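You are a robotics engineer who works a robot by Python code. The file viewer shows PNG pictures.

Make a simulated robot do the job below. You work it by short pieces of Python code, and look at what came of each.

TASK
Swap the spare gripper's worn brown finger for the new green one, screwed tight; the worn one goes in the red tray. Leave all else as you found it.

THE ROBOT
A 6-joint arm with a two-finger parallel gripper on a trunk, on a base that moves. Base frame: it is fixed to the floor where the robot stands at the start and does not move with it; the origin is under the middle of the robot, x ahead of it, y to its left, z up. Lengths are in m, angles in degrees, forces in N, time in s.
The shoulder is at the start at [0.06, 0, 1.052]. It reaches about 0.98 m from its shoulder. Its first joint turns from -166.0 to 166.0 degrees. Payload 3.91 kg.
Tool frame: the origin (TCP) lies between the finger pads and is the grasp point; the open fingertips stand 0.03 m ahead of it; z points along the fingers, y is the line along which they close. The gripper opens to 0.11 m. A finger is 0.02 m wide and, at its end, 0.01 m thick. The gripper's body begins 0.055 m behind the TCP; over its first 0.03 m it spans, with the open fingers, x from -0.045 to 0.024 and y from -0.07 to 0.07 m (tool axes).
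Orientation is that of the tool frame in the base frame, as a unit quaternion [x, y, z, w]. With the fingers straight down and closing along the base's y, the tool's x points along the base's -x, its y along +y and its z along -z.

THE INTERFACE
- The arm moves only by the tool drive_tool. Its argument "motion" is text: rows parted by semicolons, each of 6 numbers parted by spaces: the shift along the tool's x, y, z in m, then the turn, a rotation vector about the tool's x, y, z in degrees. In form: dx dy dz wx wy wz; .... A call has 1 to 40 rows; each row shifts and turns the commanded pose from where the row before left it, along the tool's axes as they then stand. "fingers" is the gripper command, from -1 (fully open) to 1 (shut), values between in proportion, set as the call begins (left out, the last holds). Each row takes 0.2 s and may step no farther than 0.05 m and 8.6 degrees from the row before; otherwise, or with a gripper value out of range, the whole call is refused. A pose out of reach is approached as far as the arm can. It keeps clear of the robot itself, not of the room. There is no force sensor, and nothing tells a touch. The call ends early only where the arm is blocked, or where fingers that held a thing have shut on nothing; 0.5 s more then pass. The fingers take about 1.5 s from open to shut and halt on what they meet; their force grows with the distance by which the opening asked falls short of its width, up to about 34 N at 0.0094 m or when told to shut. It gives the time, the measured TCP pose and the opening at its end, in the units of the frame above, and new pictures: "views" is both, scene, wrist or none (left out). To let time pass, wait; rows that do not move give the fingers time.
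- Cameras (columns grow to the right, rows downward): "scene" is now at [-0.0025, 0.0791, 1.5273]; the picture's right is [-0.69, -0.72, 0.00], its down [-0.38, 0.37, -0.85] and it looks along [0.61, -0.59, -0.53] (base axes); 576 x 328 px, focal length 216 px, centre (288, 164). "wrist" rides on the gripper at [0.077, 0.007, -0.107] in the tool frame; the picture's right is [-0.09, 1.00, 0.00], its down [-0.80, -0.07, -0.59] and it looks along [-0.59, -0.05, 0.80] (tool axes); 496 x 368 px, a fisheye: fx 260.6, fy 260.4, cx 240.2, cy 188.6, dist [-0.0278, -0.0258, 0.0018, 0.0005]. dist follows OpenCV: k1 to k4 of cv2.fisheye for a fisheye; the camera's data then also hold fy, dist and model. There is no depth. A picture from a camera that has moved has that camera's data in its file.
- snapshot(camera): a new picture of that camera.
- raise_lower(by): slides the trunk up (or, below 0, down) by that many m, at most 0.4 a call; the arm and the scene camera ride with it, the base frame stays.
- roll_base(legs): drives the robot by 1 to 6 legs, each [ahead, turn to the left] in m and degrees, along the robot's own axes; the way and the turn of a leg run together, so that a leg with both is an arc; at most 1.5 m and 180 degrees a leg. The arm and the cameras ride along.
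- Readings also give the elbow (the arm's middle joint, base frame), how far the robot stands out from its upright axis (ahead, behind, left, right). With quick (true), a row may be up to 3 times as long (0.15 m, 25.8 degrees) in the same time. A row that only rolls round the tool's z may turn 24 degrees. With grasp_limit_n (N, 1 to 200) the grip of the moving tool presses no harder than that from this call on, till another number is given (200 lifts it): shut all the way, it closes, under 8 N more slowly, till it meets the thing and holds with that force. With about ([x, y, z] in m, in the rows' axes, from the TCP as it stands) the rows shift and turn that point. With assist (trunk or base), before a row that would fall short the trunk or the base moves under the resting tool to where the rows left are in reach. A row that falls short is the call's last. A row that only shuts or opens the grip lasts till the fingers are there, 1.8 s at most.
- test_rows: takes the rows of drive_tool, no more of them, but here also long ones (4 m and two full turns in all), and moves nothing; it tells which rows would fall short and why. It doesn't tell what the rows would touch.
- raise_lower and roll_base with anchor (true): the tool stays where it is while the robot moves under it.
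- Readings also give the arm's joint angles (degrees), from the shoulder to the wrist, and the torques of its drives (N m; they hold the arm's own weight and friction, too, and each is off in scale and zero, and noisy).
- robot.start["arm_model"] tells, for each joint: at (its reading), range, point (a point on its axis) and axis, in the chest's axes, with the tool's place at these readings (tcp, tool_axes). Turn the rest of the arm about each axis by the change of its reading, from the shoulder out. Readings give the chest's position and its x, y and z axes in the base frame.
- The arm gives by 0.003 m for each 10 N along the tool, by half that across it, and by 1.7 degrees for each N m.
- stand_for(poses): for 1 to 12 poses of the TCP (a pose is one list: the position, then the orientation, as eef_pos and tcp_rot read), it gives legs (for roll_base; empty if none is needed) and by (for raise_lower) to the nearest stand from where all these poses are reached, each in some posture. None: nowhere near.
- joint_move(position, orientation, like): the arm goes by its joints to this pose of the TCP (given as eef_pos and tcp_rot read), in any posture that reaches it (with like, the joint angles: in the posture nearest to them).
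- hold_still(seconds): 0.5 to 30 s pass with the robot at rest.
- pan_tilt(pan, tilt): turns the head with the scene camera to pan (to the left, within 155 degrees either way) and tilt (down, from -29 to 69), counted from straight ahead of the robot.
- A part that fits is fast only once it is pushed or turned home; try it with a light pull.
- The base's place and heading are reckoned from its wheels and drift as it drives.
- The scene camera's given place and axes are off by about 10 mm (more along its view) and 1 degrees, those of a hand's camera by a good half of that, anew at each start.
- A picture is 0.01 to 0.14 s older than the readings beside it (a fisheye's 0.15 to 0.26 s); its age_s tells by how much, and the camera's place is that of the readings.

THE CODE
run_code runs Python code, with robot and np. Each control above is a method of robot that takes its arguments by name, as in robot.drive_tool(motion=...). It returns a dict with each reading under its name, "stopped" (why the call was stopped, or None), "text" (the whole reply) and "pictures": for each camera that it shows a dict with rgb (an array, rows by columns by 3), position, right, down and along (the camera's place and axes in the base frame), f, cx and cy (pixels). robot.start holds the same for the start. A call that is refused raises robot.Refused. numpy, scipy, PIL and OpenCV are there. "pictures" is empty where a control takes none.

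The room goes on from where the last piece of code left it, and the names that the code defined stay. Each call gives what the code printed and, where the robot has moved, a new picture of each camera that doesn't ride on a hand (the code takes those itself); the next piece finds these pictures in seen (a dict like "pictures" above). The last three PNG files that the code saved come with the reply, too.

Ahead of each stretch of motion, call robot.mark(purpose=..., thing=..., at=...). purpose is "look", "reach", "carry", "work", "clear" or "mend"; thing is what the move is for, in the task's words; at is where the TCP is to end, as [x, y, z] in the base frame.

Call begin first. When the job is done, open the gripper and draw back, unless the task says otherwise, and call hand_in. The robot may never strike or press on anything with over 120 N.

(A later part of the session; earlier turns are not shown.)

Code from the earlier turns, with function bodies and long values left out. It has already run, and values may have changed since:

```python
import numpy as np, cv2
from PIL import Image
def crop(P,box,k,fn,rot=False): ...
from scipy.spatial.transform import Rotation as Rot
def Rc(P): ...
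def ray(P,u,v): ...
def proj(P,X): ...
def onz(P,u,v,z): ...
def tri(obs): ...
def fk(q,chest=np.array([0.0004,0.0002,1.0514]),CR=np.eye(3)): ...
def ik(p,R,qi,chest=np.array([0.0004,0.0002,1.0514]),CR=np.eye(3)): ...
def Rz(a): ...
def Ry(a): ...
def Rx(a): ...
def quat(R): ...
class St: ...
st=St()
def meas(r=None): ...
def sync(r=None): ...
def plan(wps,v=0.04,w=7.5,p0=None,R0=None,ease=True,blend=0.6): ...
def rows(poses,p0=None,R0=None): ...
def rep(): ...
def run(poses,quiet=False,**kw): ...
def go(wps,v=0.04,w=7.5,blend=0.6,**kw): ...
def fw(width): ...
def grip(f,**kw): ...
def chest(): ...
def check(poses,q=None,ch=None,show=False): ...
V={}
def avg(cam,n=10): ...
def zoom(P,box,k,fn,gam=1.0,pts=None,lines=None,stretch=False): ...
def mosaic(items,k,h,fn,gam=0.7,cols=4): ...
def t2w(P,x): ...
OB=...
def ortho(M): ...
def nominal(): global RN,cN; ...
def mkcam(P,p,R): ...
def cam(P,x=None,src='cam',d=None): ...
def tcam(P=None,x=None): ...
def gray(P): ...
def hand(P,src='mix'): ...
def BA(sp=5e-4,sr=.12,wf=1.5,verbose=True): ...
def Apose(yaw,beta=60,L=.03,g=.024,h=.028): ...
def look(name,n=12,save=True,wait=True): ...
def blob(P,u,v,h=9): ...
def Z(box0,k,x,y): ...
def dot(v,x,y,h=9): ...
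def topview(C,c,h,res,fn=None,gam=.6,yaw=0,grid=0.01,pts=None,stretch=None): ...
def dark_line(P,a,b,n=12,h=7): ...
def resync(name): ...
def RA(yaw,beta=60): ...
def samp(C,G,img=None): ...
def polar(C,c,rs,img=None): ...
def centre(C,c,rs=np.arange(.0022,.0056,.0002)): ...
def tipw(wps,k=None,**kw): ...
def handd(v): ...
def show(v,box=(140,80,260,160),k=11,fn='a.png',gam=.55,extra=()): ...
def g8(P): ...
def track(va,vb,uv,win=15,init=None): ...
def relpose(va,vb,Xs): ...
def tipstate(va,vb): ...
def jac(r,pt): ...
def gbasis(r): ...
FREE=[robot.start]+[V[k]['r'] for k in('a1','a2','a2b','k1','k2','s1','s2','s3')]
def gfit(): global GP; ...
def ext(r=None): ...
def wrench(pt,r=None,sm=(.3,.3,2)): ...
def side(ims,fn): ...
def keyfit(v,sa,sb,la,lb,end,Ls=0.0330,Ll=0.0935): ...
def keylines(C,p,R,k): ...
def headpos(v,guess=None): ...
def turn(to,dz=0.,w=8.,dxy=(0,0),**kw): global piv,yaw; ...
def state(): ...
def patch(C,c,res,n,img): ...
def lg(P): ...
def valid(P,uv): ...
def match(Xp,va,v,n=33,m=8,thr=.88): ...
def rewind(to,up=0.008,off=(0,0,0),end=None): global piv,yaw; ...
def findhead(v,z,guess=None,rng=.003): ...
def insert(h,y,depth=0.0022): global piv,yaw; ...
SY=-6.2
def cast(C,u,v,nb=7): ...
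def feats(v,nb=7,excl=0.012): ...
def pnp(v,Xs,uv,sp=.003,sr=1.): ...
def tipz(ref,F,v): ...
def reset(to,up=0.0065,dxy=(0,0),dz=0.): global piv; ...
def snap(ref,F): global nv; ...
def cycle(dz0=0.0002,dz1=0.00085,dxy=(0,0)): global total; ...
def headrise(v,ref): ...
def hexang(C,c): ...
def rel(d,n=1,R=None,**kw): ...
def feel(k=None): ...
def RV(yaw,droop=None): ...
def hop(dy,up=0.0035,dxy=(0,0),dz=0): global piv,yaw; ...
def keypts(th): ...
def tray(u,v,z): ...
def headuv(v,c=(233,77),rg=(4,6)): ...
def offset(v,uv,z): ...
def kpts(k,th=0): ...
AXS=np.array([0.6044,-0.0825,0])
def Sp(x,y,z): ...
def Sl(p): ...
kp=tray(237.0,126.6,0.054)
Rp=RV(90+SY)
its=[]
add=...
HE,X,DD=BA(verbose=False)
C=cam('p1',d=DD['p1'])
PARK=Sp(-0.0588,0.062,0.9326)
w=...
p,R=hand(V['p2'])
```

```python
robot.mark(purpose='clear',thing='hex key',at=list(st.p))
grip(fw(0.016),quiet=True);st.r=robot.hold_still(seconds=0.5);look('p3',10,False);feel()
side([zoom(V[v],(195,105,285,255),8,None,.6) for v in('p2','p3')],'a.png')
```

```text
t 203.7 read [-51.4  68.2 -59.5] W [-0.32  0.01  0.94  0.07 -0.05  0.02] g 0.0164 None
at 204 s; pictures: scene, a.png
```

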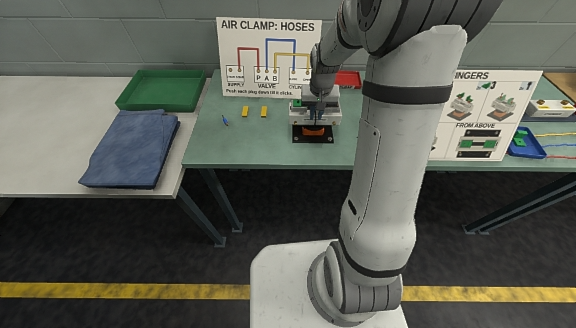

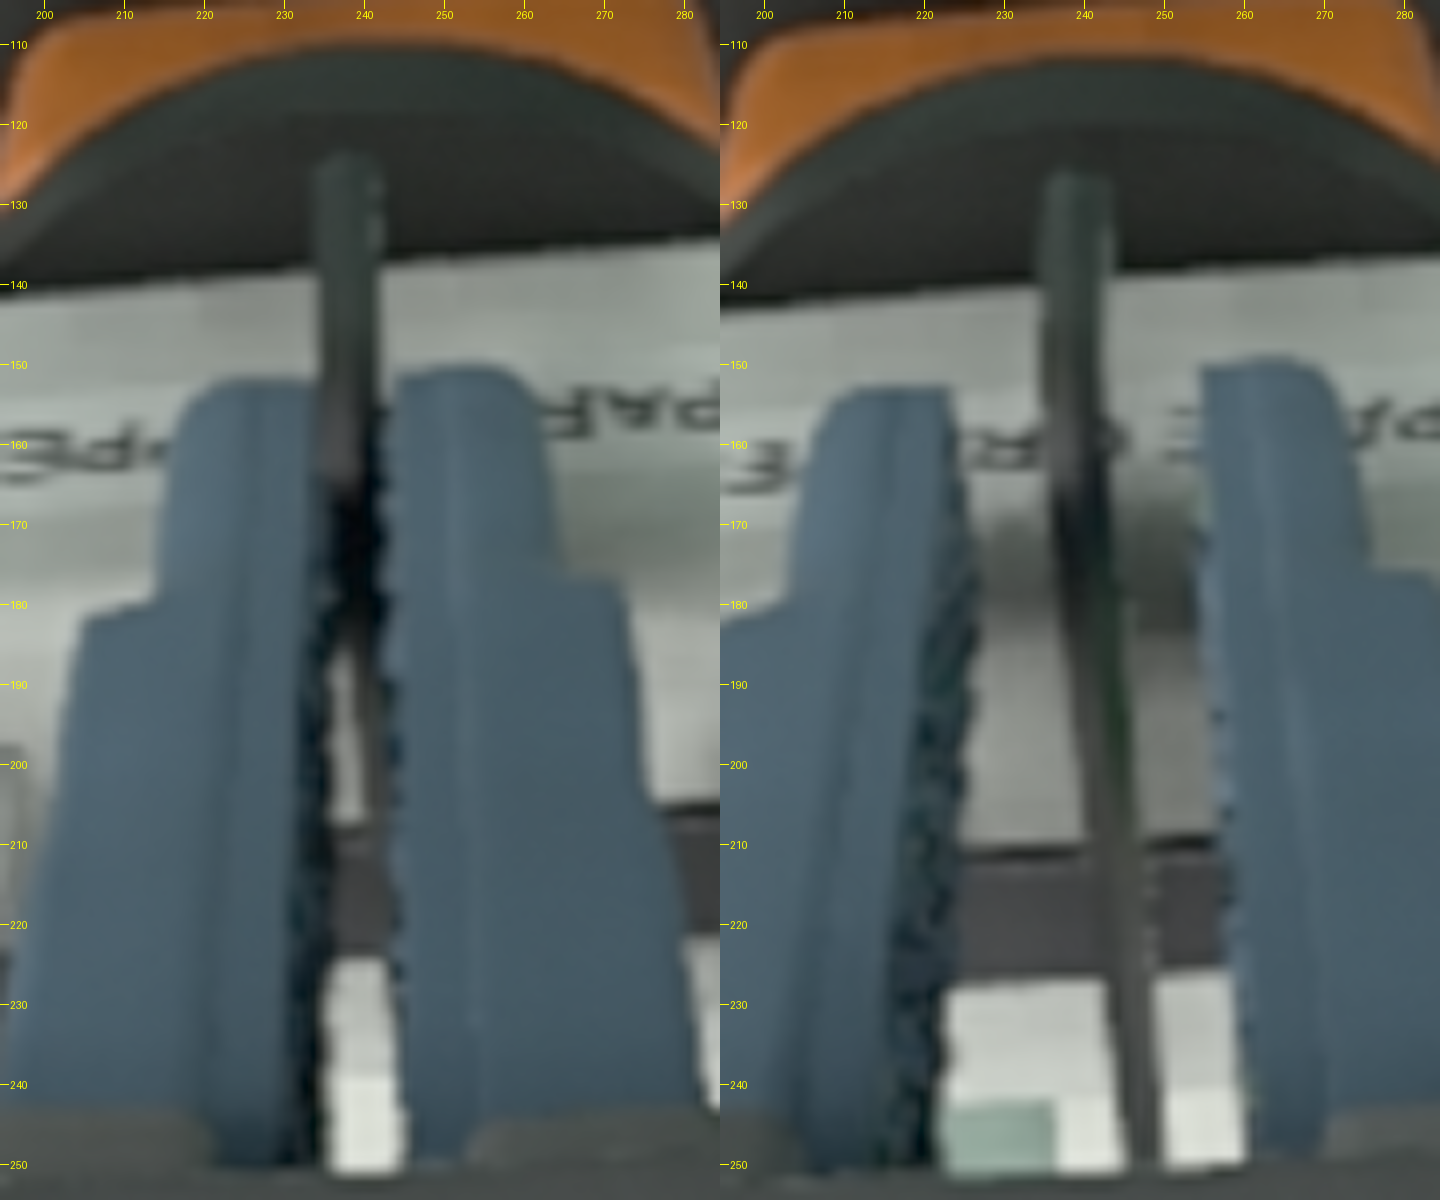

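```python
resync('p3');FREE.append(V['p3']['r']);gfit()
RF=RV(180+SY,0);PF=Sp(0,0.0245,1.020)
robot.mark(purpose='reach',thing='worn brown finger',at=list(PF))
ps=plan([(st.p+[0,0,.045],st.R),(Sp(-0.03,0.045,1.062),RV(125,-3)),(Sp(0,0.0245,1.060),RF),(PF,RF)],v=.016,w=8.3,blend=.4);check(ps)
run(ps,fingers=fw(0.048));look('b1',10);rep();print(wrench(st.p))
```

```text
[52.9574 18.2358  1.113   0.0135  0.3255 -1.3461 -1.5224  0.0843 -0.1005
  0.014 ] [0.2275 0.3038 0.1621 0.0428 0.0332 0.0306]
ik err 0.0000 margin [158.  91.  99.  35. 162.  52.  82.] last [  6.  27.   0.  95.  -0.  58. -90.] maxstep 9.3
t 207.7 p [ 0.6062 -0.0583  1.0186] err mm [-0.8 -0.2 -1.4] rot [-0.09 -0.08  0.04] w 0.048 stop None
   q [6.0, 27.0, 0.0, 95.2, -0.1, 57.6, -89.8] tq [-0.23, -19.29, 0.78, -7.62, 0.09, -0.09, 0.12] chest [0.0005, -0.0004, 1.0512]
t 208.2 p [ 0.6062 -0.0581  1.0188] err mm [-0.8  0.  -1.2] rot [-0.09 -0.08  0.04] w 0.048 stop None
   q [6.0, 27.0, 0.0, 95.2, -0.1, 57.6, -89.7] tq [0.08, -18.97, 0.76, -7.66, 0.03, -0.05, 0.09] chest [0.0005, -0.0004, 1.0511]
[ 0.15 -0.38 -0.34  0.14 -0.03  0.07]
at 208 s; pictures: scene, w.png
```

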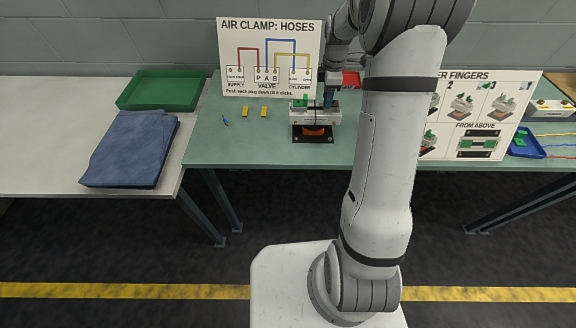

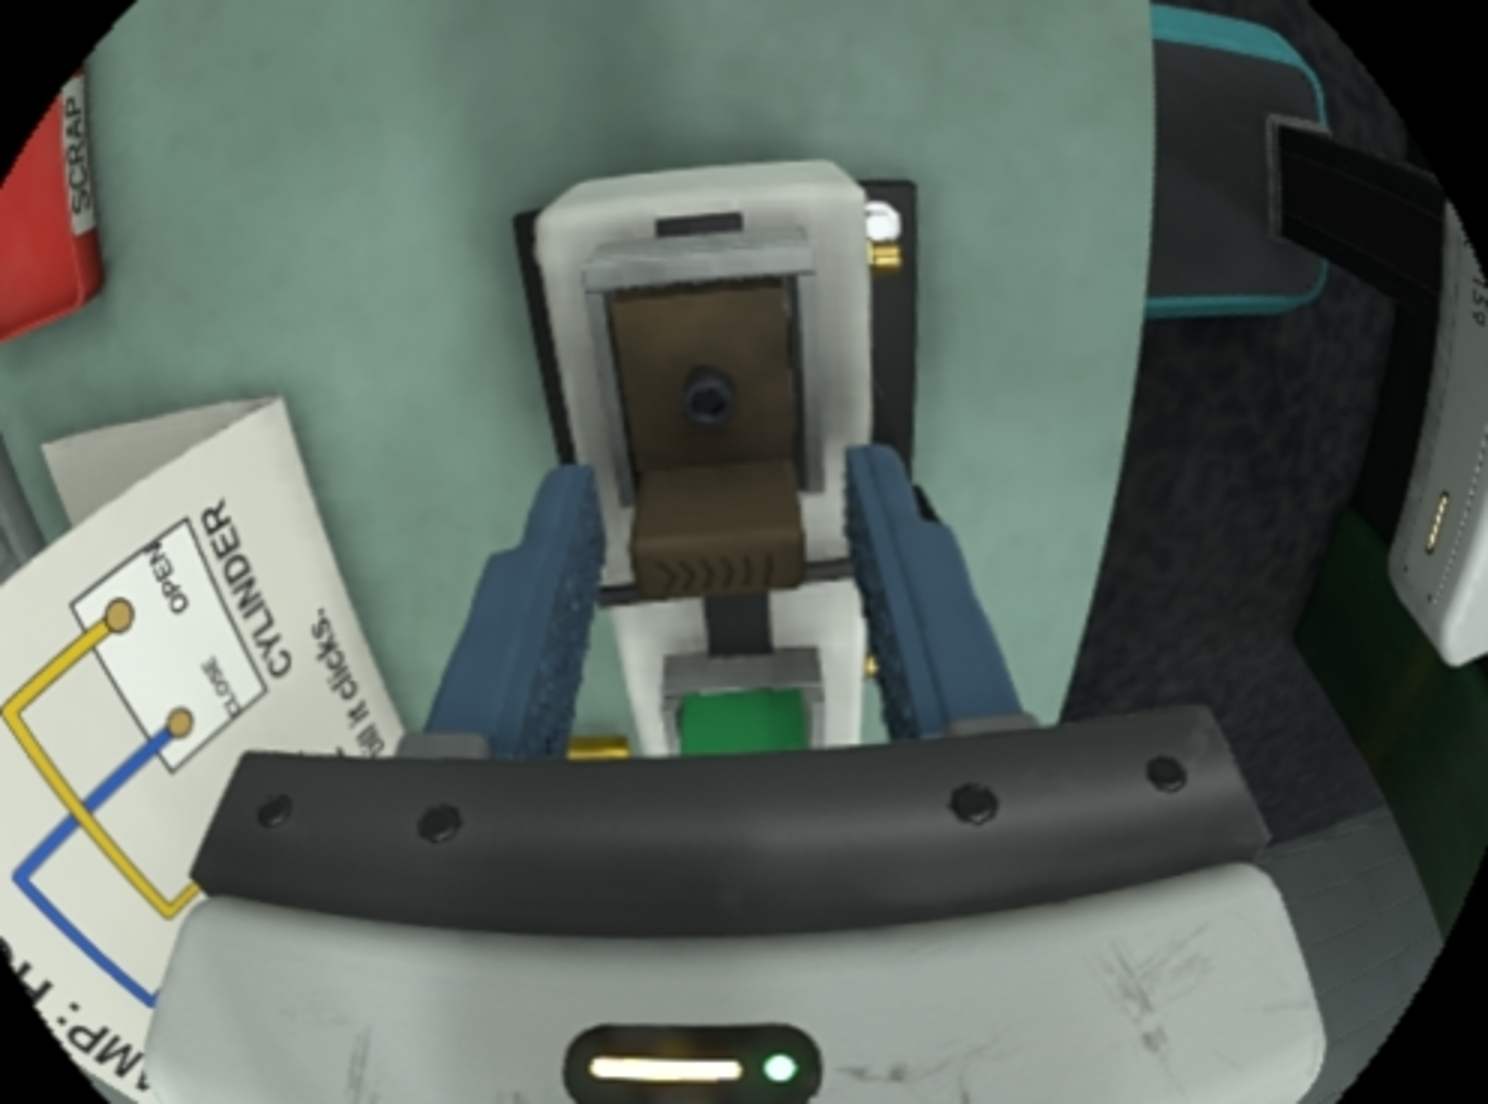

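```python
grip(1,quiet=True);look('b2',14,False);z0=np.zeros(3);feel(z0)
robot.mark(purpose='carry',thing='worn brown finger',at=list(st.p+[0,0,.04]))
rel([0,0,.0075],3);w=feel(z0)
if w[2]>-2.5:
    rel([0,0,.0025],1);w=feel(z0)
    if w[2]>-2.5: go([(st.p+[0,0,.03],None)],v=.01);feel(z0)
look('b3',14,False)
side([zoom(V[v],(180,50,300,210),6,None,.6) for v in('b2','b3')],'a.png');zoom(avg('scene',2),(290,70,360,130),16,'b.png',.8);
```

```text
t 209.7 read [ 1.5 24.7 26. ] W [-0.07  0.38  0.8   0.02  0.    0.06] g 0.0307 None
t 210.6 read [ 1.8 25.1 33.2] W [-0.36  0.15 -1.23  0.03 -0.13  0.02] g 0.0307 None
t 211.1 read [ 1.7 25.  36.4] W [ 0.17 -0.46 -0.26  0.09 -0.08  0.05] g 0.0307 None
t 212.4 p [ 0.606  -0.0559  1.0602] err mm [-1.   2.2  0.2] rot [-0.09 -0.24  0.04] w 0.0307 stop None
   q [5.9, 24.7, 0.0, 92.3, -0.1, 62.9, -89.6] tq [0.37, -18.95, 0.27, -8.19, 0.0, 0.04, 0.01] chest [0.0007, -0.0004, 1.0511]
t 212.4 read [ 1.1 26.9 67.6] W [ 0.48  0.1  -1.31  0.04 -0.04 -0.01] g 0.0307 None
at 213 s; pictures: scene, a.png, b.png
```

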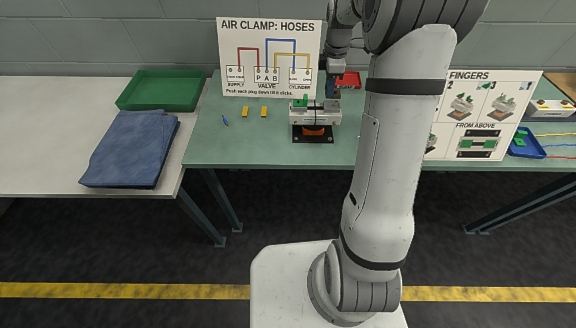

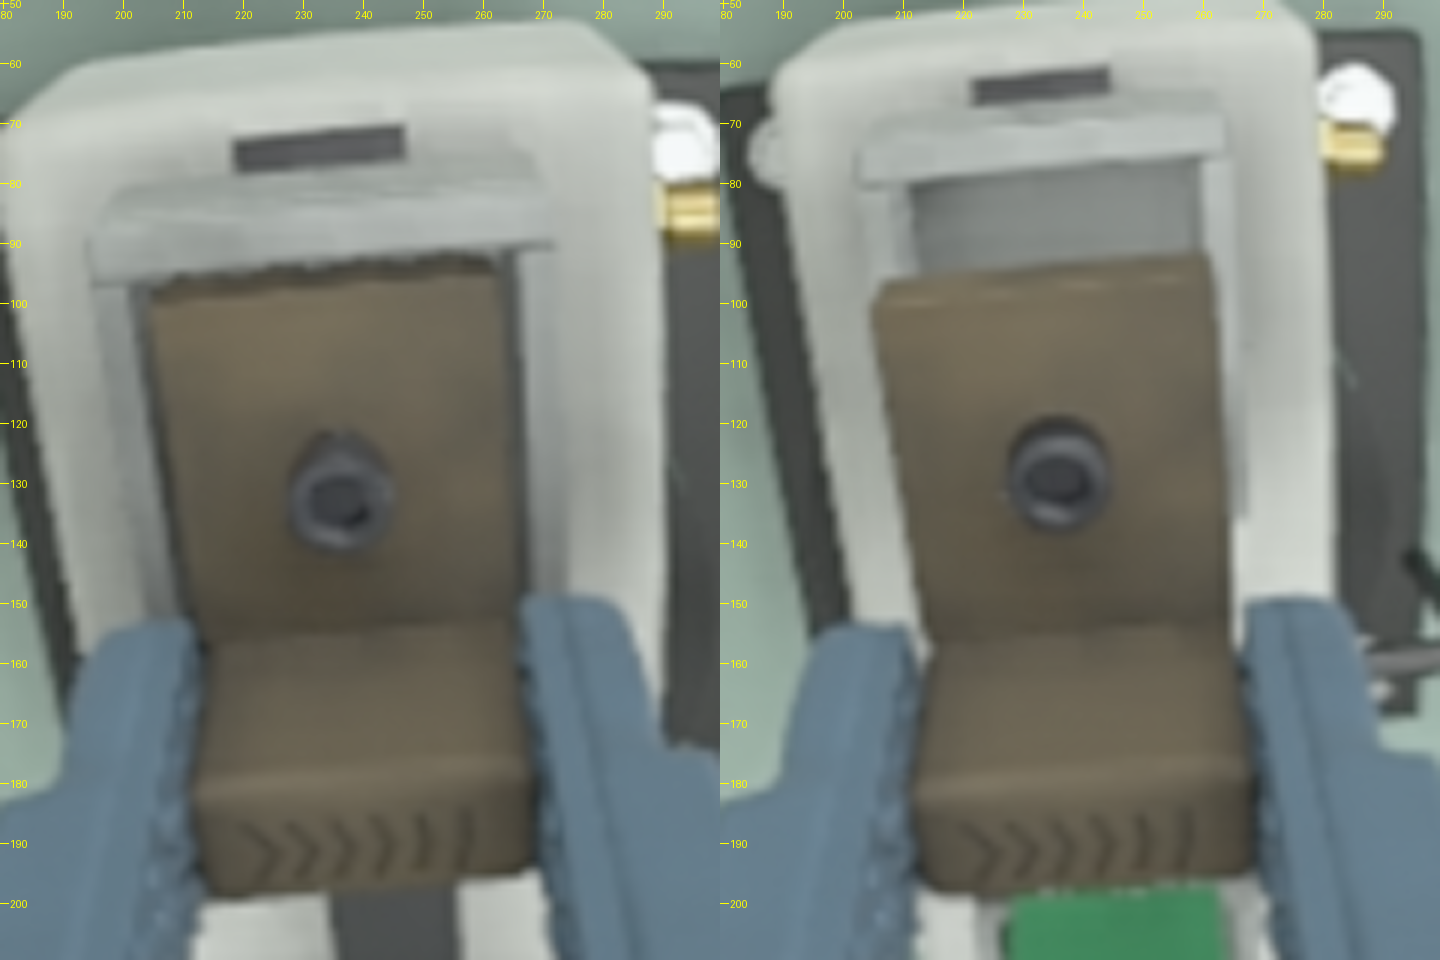

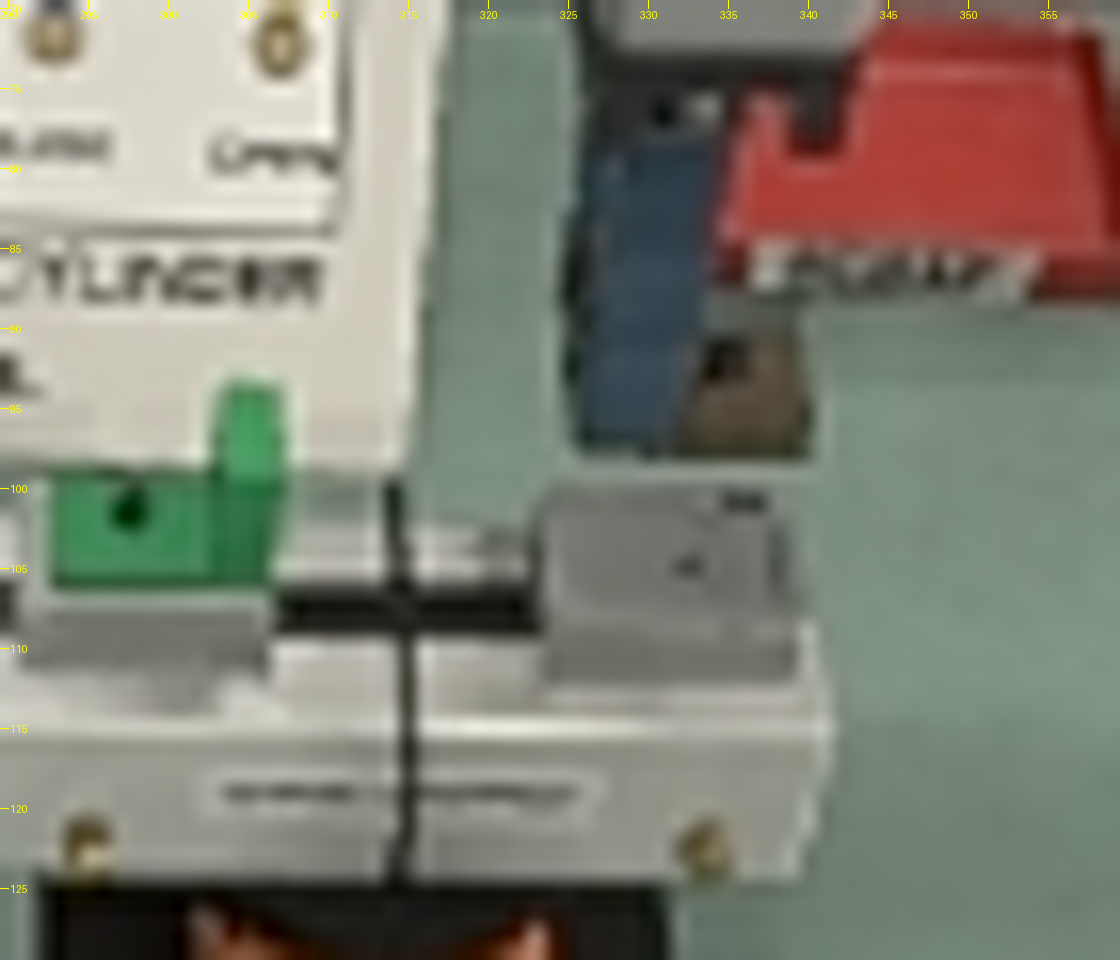

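```python
C=cam('v4');print([onz(C,x/3,y/3,0) for x,y in((1190,612),(1335,555),(1215,700))])
C=cam('b1');print([onz(C,x/3,y/3,0) for x,y in((1296,632),(1345,512),(1380,808))]);print('base',[onz(C,x/3,y/3,0.15) for x,y in((1150,317),(1320,290),(1150,5),(1310,60))])
print(tri([(cam('v4'),1190/3,612/3),(cam('b1'),1296/3,632/3)]))
C=cam('s1',d=DD['s1']);print('red rim',[onz(C,x/3,y/3,0.872) for x,y in((952,293),(1068,340),(995,543),(868,545))])
topview(C,np.array([0.92,-0.22,0.855]),.1,.0003,'a.png',gam=1,grid=.02)
Image.fromarray(V['b3']['rgb']).resize((1488,1104),Image.BICUBIC).save('w.png')
```

```text
[array([-0.7675, -0.4087,  0.    ]), array([-0.8723, -0.8486,  0.    ]), array([-1.1467, -0.4255,  0.    ])]
[array([-0.604 ,  1.1331,  0.    ]), array([-0.6543,  0.7834,  0.    ]), array([-1.671 ,  2.3804,  0.    ])]
base [array([0.0446, 0.2438, 0.15  ]), array([-0.3107,  0.2041,  0.15  ]), array([ 0.0093, -0.2249,  0.15  ]), array([-0.3035, -0.1898,  0.15  ])]
(array([ 0.5735, -0.1183,  1.1044]), [array([2.8, 7.7]), array([-15. ,  -8.3])])
red rim [array([ 0.8768, -0.1467,  0.872 ]), array([ 0.9901, -0.1689,  0.872 ]), array([ 0.9705, -0.3129,  0.872 ]), array([ 0.8537, -0.2947,  0.872 ])]
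at 213 s; pictures: a.png, w.png
```

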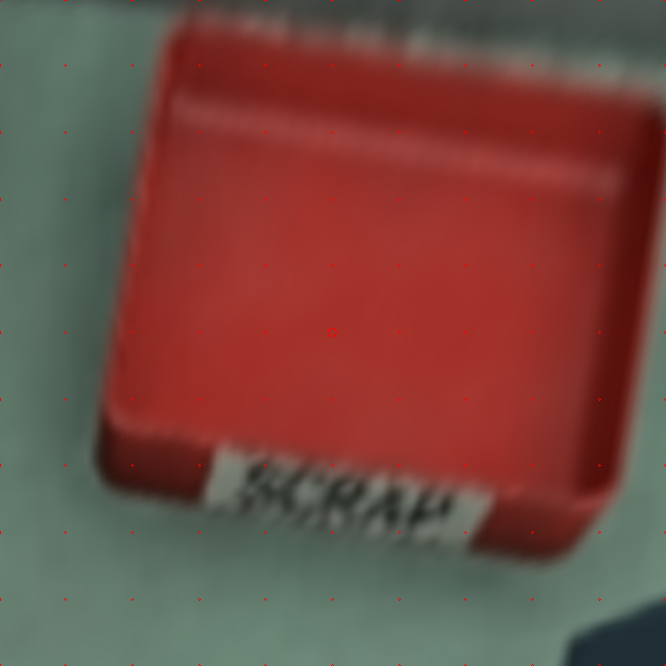

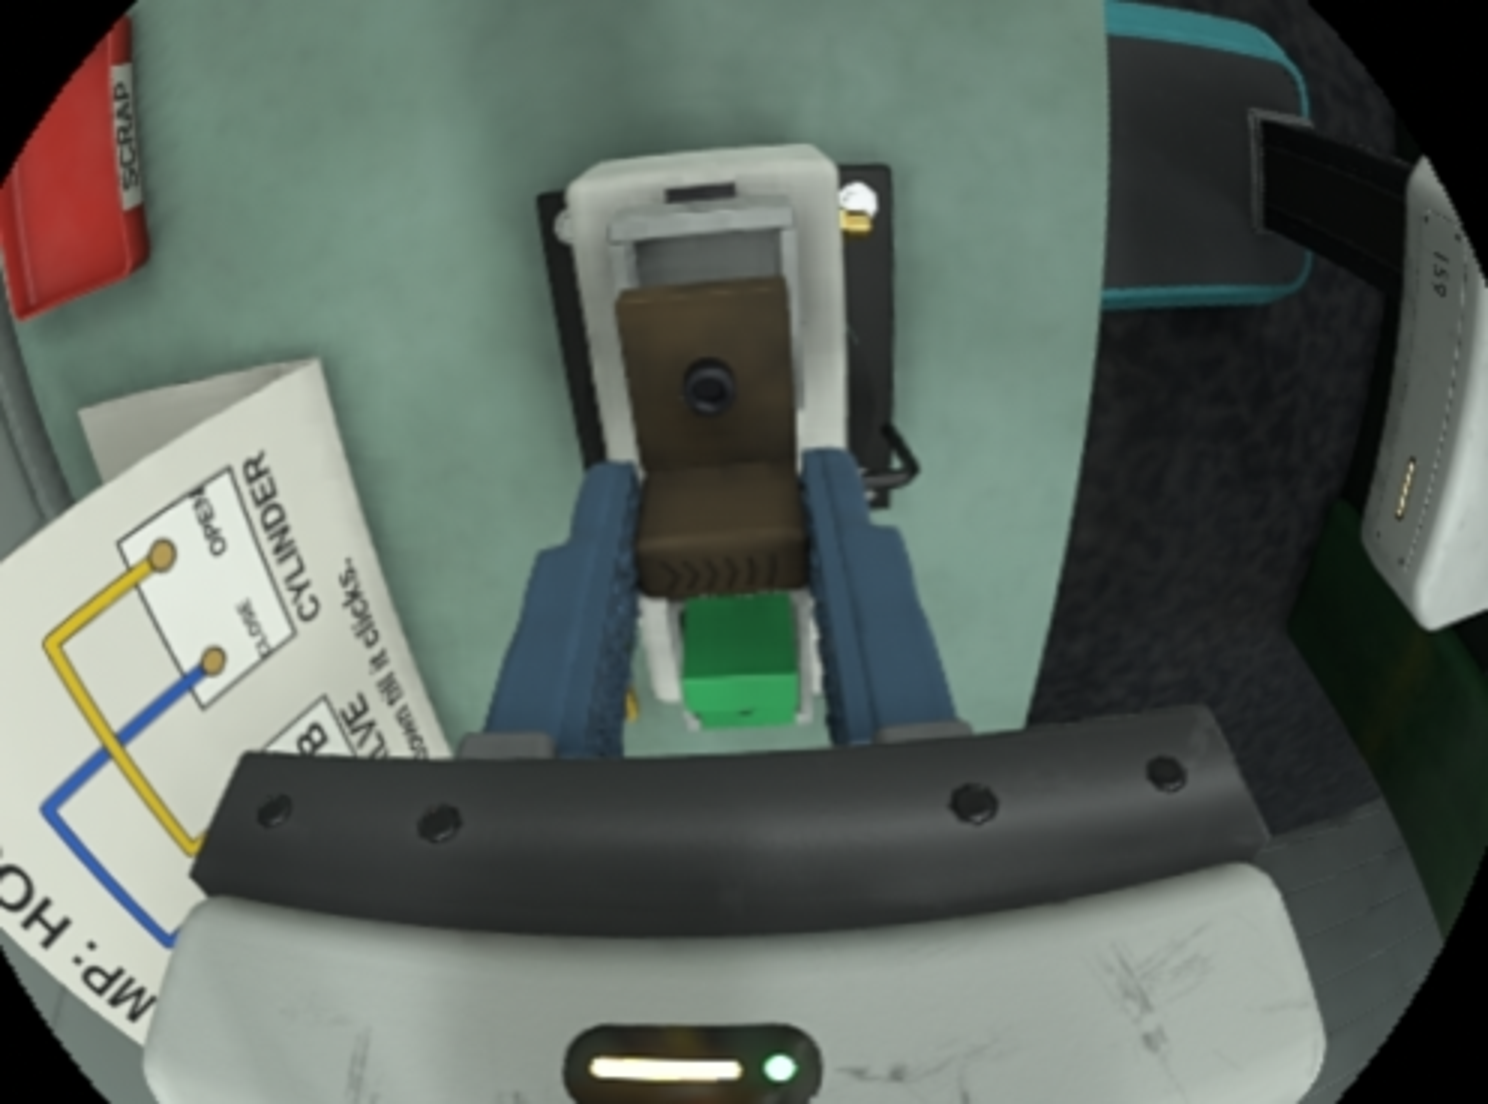

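```python
DD['b3']=np.zeros(6);DD['b2']=np.zeros(6)
robot.mark(purpose='carry',thing='worn brown finger (base nearer the red tray)',at=list(st.p))
r=robot.roll_base(legs=[[0,-74],[0.22,52]],anchor=True);print(r['text']);sync(r)
look('b4',12)
```

```text
clock: 231.8
eef_pos: [0.6055, -0.0456, 1.06]
tcp_rot: [-0.677, 0.736, 0.001, 0.0]
gripper_width: 0.0307
joint angles: [-37.4, 7.8, 0.0, 116.7, 0.2, 55.6, -68.6]
joint torques: [0.29, -12.29, 0.74, -7.5, 0.06, -0.12, 0.03]
elbow: [0.2932, -0.1412, 1.4452]
trunk travel left (down, up): [-0.477, 0.133]
robot x, y, heading: [0.1475, -0.1461, -20.6]
stands out: [0.452, 0.26, 0.311, 0.263]
chest position: [0.1506, -0.1461, 1.0504]
chest axes: [[0.9354, -0.3535, -0.0001], [0.3535, 0.9354, -0.0001], [0.0001, 0.0, 1.0]]
head pan, tilt: [-5.0, 55.0]
at 232 s; pictures: scene, w.png
```

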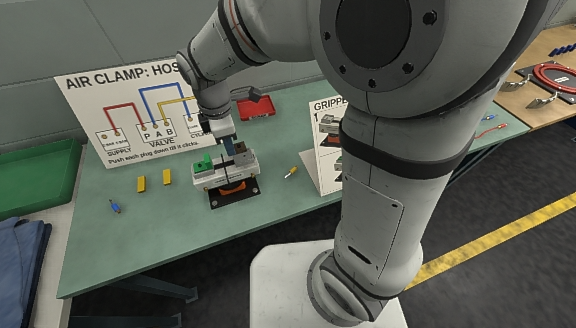

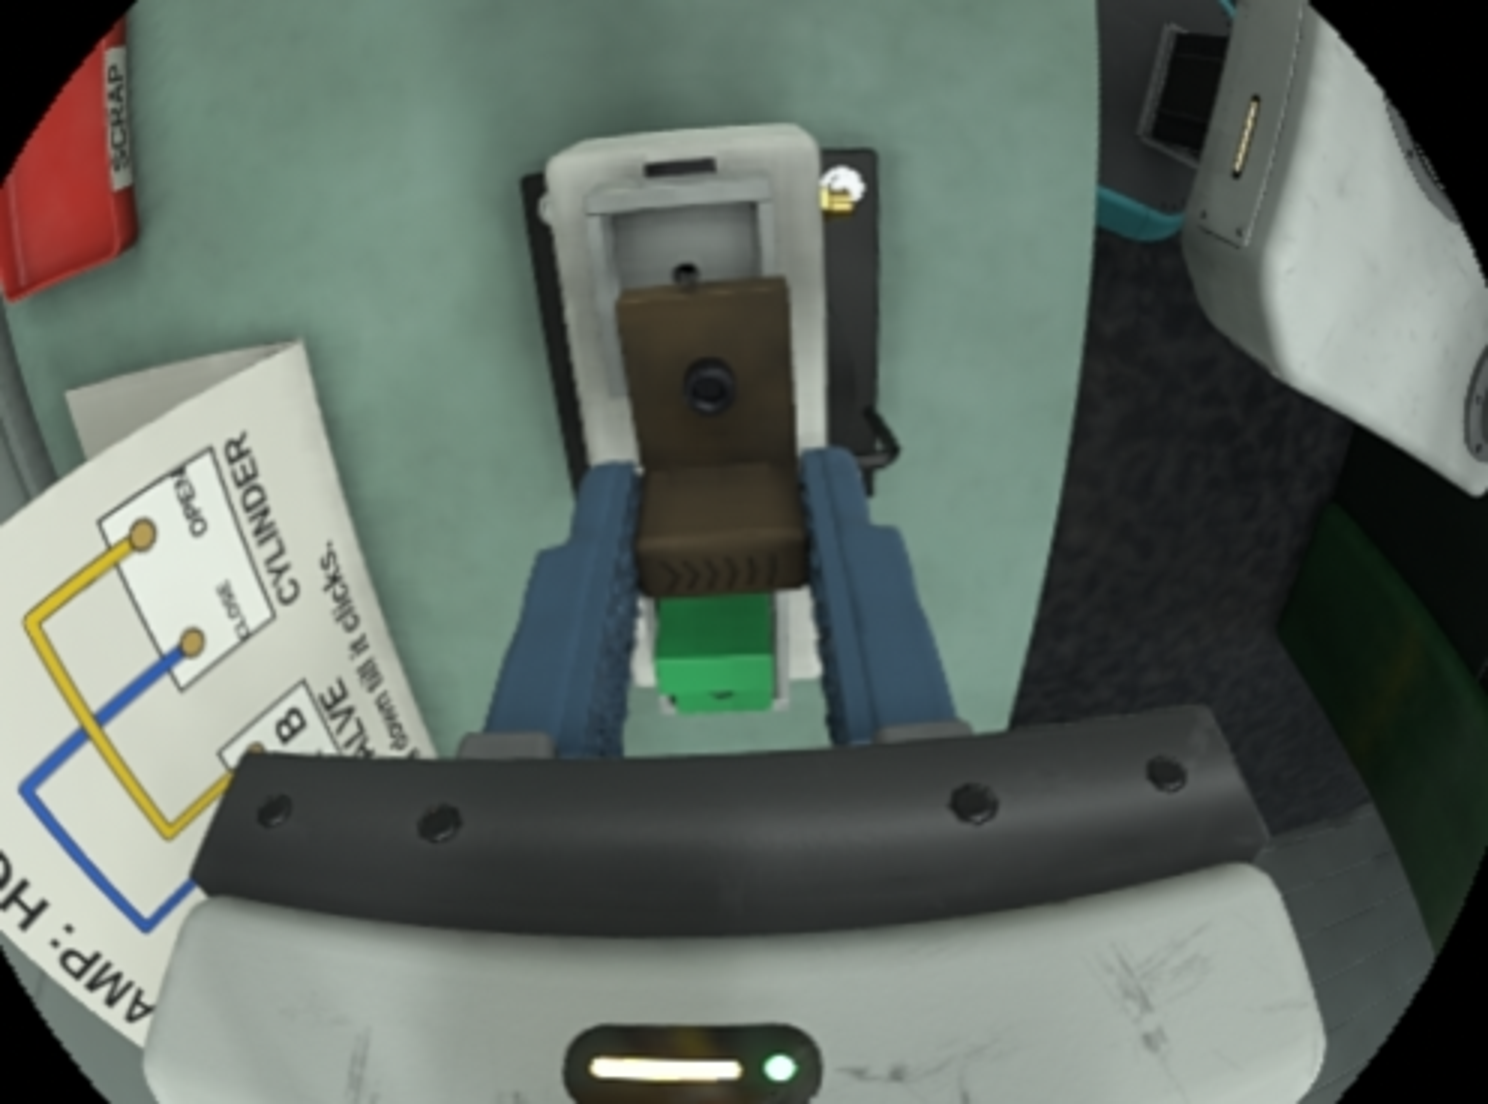

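```python
C=cam('b3',d=DD['b3'])
pairs=[((665,187),(644,163),.963),((736,196),(716,170),.963),((857,200),(841,186),.862),((890,165),(877,148),.856),((537,195),(521,176),.856),((319,358),(302,340),.853),((78,408),(65,392),.852),((684,674),(657,657),1.013),((797,675),(775,656),1.013),((22,321),(10,301),.872),((112,65),(105,47),.872)]
Xs=[onz(C,*Z((0,0),3,*a),z) for a,b,z in pairs];ua=[Z((0,0),3,*a) for a,b,z in pairs];ub=[Z((0,0),3,*b) for a,b,z in pairs]
for n,a,b in(('dOpen',(161,554),(142,534)),('dClose',(212,660),(191,642))):
    o,d=ray(C,*Z((0,0),3,*a));Xs.append(o+d*((X[n]-o)@d));ua.append(Z((0,0),3,*a));ub.append(Z((0,0),3,*b))
ub=track('b3','b4',ua,13,ub);d=pnp('b4',np.array(Xs),ub,sp=.02,sr=3)
p,R=hand(V['b4']);OR=Rot.from_rotvec([0,0,d[5]]).as_matrix();OT=p+d[:3]*[1,1,0]-OR@p
def fixr(r):
    if r.get('_f') or 'eef_pos' not in r: return r
    r=dict(r);r['_f']=1;r['eef_pos']=OR@np.array(r['eef_pos'])+OT;r['tcp_rot']=(Rot.from_matrix(OR)*Rot.from_quat(r['tcp_rot'])).as_quat()
    r['chest position']=OR@np.array(r['chest position'])+OT;r['chest axes']=np.array(r['chest axes'])@OR.T;return r
St.r=property(lambda s:s._r,lambda s,r:setattr(s,'_r',fixr(r)));_r=st.__dict__.pop('r');st.r=_r
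def fixP(P):
    P['position']=OR@P['position']+OT
    for k in('right','down','along'): P[k]=OR@P[k]
    return P
_avg=avg
def avg(cam,n=10): return fixP(_avg(cam,n))
look('b4',12,False,False);DD.pop('b4');resync('b4');print(st.p,Sl(st.p))
RT=RV(171,0);PT_=np.array([0.912,-0.205,0.902])
ps=plan([(st.p+[.05,-.015,.01],RF),([0.85,-0.20,1.0],RT),(PT_+[0,0,.05],RT),(PT_+[0,0,.02],RT)],v=.03);Q=check(ps)
top=np.array([0.577,-0.262,1.125])
for q in Q[::2].tolist()+[ik(PT_,RT,Q[-1],*chest())[0]]:
    _,_,pts=fk(q,*chest());seg=np.r_[np.linspace(pts[1],pts[3],30),np.linspace(pts[3],pts[5],30)];print(np.round(q),np.linalg.norm(seg-top,axis=1).min().round(3),pts[3])
```

```text
b4 true-read [-2.32 -4.3  -0.96  0.04  0.04 -0.47] n 13 med res 0.12
[ 0.6019 -0.0498  1.0602] [-0.006   0.0323  1.0602]
ik err 0.0000 margin [128.  60.  99.  33. 164.  46.  88.] last [-18.  58.   0.  55.   0.  67. -84.] maxstep 6.2
[-36.   9.   0. 114.   0.  56. -69.] 0.255 [ 0.2985 -0.1403  1.4418]
[-32.  15.   0. 106.   0.  59. -73.] 0.246 [ 0.3385 -0.1402  1.4294]
[-28.  22.   0. 100.   0.  59. -76.] 0.228 [ 0.3804 -0.1462  1.4116]
[-24.  28.   0.  92.   0.  60. -79.] 0.212 [ 0.4219 -0.1561  1.3879]
[-21.  35.   0.  82.   0.  62. -82.] 0.196 [ 0.4623 -0.1689  1.3575]
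[-19.  43.   0.  71.   0.  66. -84.] 0.176 [ 0.5022 -0.1808  1.3175]
[-18.  53.   0.  59.   0.  68. -84.] 0.145 [ 0.5403 -0.185   1.266 ]
[-18.  58.   0.  55.   0.  67. -84.] 0.124 [ 0.557  -0.1861  1.2364]
[-18.  59.   0.  56.   0.  65. -84.] 0.118 [ 0.5609 -0.1863  1.2285]
at 232 s; pictures: none, as the robot has not moved
```

```python
o,d=ray(cam('b4'),*Z((0,0),3,686,274));t=((AXS-o)[:2]@d[:2])/(d[:2]@d[:2]);print('pocket floor',Sl(o+t*d))
robot.mark(purpose='carry',thing='worn brown finger into the red tray',at=[0.912,-0.205,0.895])
ps=plan([(st.p+[.05,-.015,.01],RF),([0.86,-0.20,0.99],RT),(PT_+[0,0,.045],RT),(PT_+[0,0,.012],RT)],v=.025);print(robot.test_rows(motion=rows(ps))['text'])
run(ps);look('r1',10);rep();feel(z0)
```

```text
pocket floor [ 0.0008 -0.0002  0.9771]
every row is in reach
t 236.5 p [ 0.9132 -0.2067  0.9132] err mm [ 1.2 -1.7 -0.8] rot [ 0.    0.   -0.23] w 0.0307 stop None
   q [-18.0, 57.8, 0.0, 56.0, 0.0, 66.1, -84.0] tq [-0.06, -27.35, 0.01, -8.12, 0.07, -0.11, 0.02] chest [ 0.1457 -0.1457  1.052 ]
t 237.0 p [ 0.9132 -0.2067  0.9132] err mm [ 1.2 -1.7 -0.8] rot [ 0.    0.   -0.23] w 0.0307 stop None
   q [-18.0, 57.8, 0.0, 56.1, 0.0, 66.2, -84.0] tq [0.0, -27.1, 0.54, -7.98, 0.03, -0.01, 0.07] chest [ 0.1459 -0.1457  1.0519]
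t 237.0 read [ 308.3 -123.9  -79.4] W [ 0.44 -0.44 -0.5   0.13 -0.    0.05] g 0.0307 None
at 237 s; pictures: scene, w.png
```

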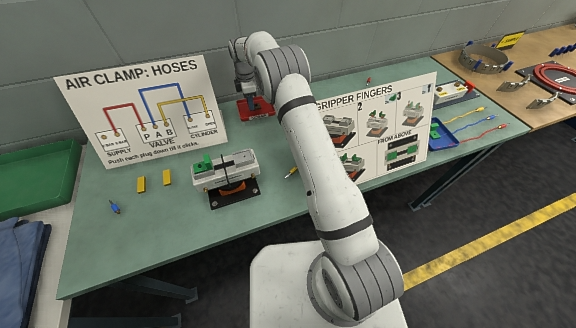

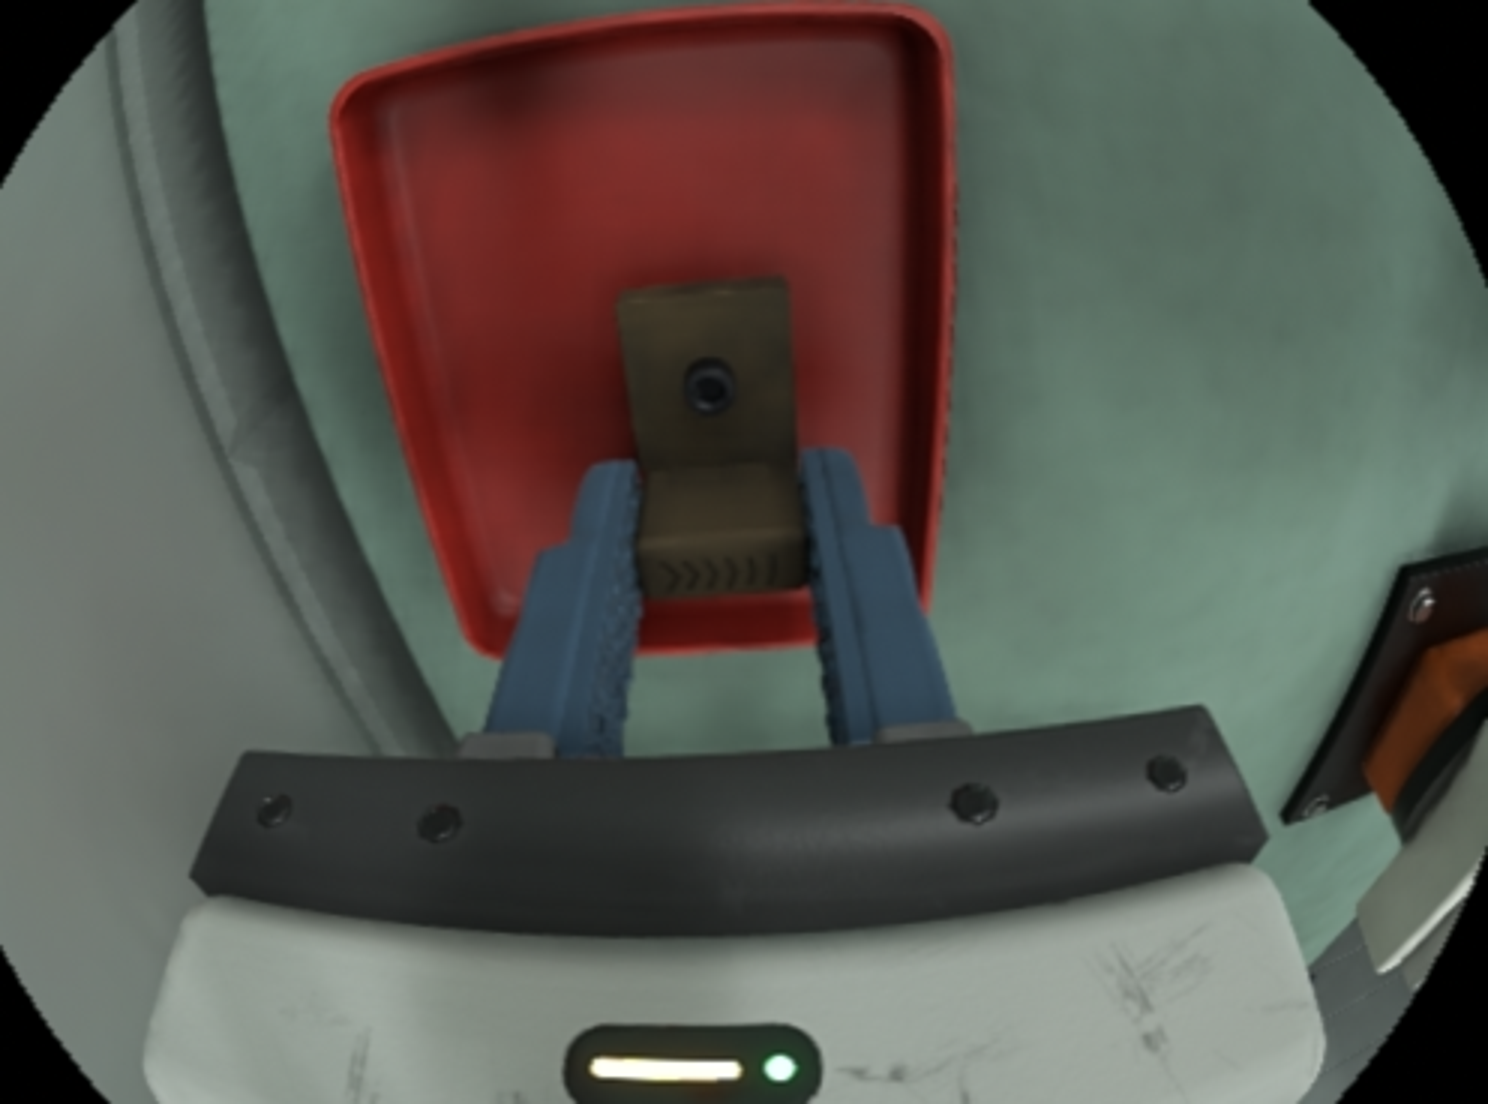

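```python
FREE+=[V['r1']['r'],V['b4']['r'],V['b1']['r']];gfit();resync('r1')
def touch(step,n,thr,k=z0):
    w=feel(k)
    for i in range(n):
        if w[2]>thr: break
        rel([0,0,-step]);w=feel(k)
    return w
rel([0,0,0.9005-st.p[2]],4);w=touch(.0015,6,1.8)
if w[2]>1.8:
    robot.mark(purpose='clear',thing='worn brown finger',at=list(st.p+[0,0,.05]))
    grip(fw(0.05),quiet=True)
look('r2',16,False);feel(z0);zoom(V['r2'],(180,70,300,210),8,'a.png',.55);
```

```text
[53.5932 18.6354  1.1168  0.0151  0.2529 -1.1367 -1.3954  0.0683 -0.0939
  0.0244] [0.2479 0.2783 0.1464 0.0524 0.0409 0.0359]
t 238.2 read [ 307.9 -122.   -91.8] W [-0.   -0.08 -0.93  0.04 -0.03  0.05] g 0.0307 None
t 238.8 read [ 308.  -123.6  -94.3] W [ 0.06  0.14 -0.06 -0.02  0.04  0.04] g 0.0307 None
t 239.1 read [ 308.  -123.5  -94.4] W [-0.24 -0.29  0.12  0.09 -0.11  0.05] g 0.0307 None
t 239.6 read [ 308.5 -122.8  -96.6] W [-0.97 -0.13  1.71  0.17 -0.04  0.1 ] g 0.0307 None
t 240.0 read [ 308.7 -123.2  -96.4] W [ 0.81 -1.15  2.54  0.18  0.08  0.01] g 0.0307 None
t 241.3 read [ 307.9 -123.6  -98.3] W [ 0.31  0.35 -0.31 -0.02  0.03  0.01] g 0.0497 None
at 241 s; pictures: scene, a.png
```

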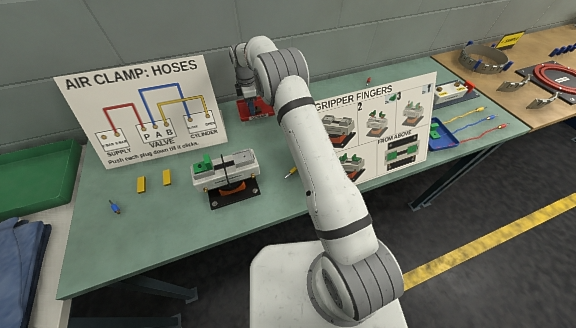

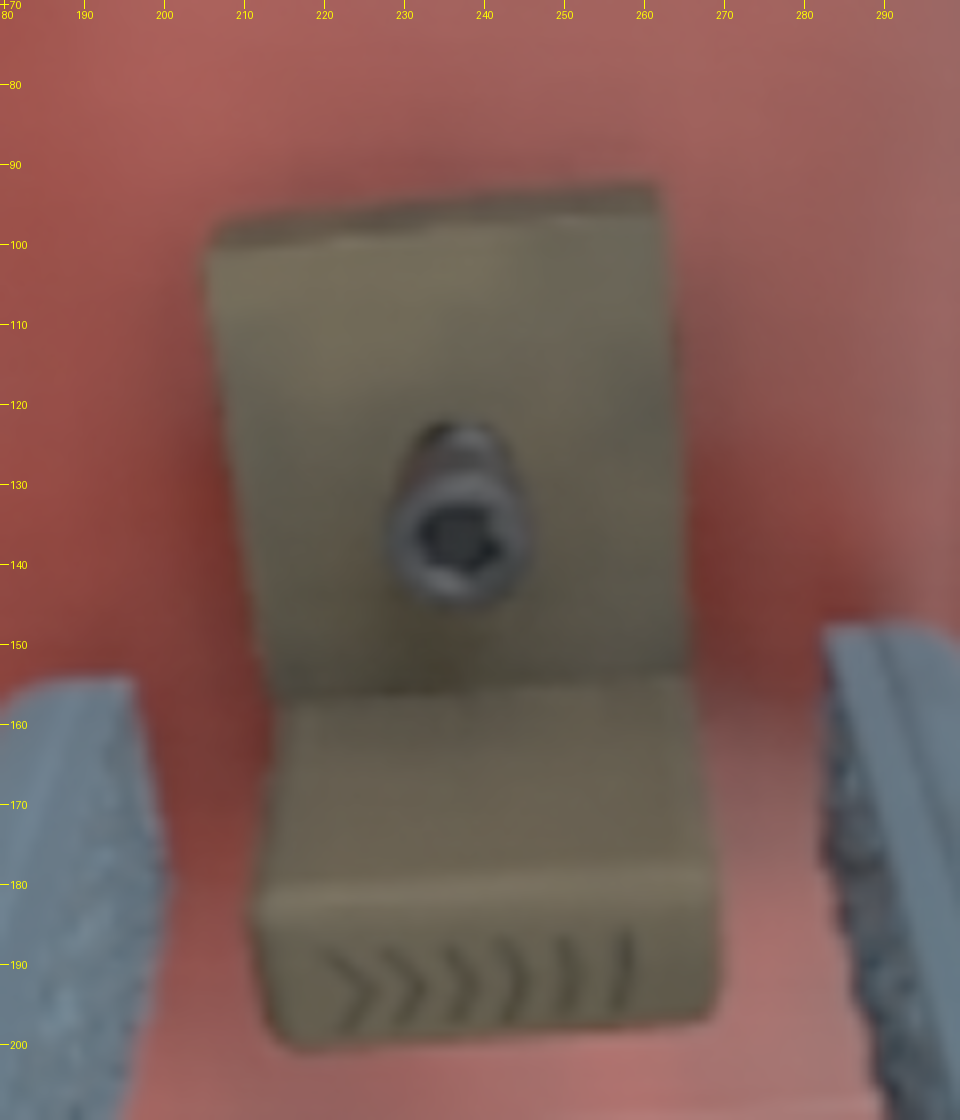

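```python
FREE.append(V['r2']['r']);S8=avg('scene',3)
zoom(S8,(290,60,470,205),8,'a.png',.9,pts=[proj(S8,X[n]) for n in('post','postB')])
zoom(V['w0'],(25,115,125,285),6,'b.png',.9)
C=cam('w0',d=DD['w0']);zb=0.852
BL=X['post'];BR=onz(C,86.2,128.6,zb);e=(BL-BR)*[1,1,0];e/=np.linalg.norm(e)
o,d=ray(C,53.6,272);t=((BR-o)@e)/(d@e);TR=o+t*d;print(BL,BR,TR)
C1=cam('a1',d=DD['a1']);o,d=ray(C1,20,238);t=((BL-o)@e)/(d@e);print('TL',o+t*d)
```

```text
[ 0.4382 -0.2605  0.8529] [ 0.397  -0.6821  0.852 ] [ 0.5469 -0.6967  1.1135]
TL [ 0.5883 -0.2751  1.1128]
at 241 s; pictures: a.png, b.png
```

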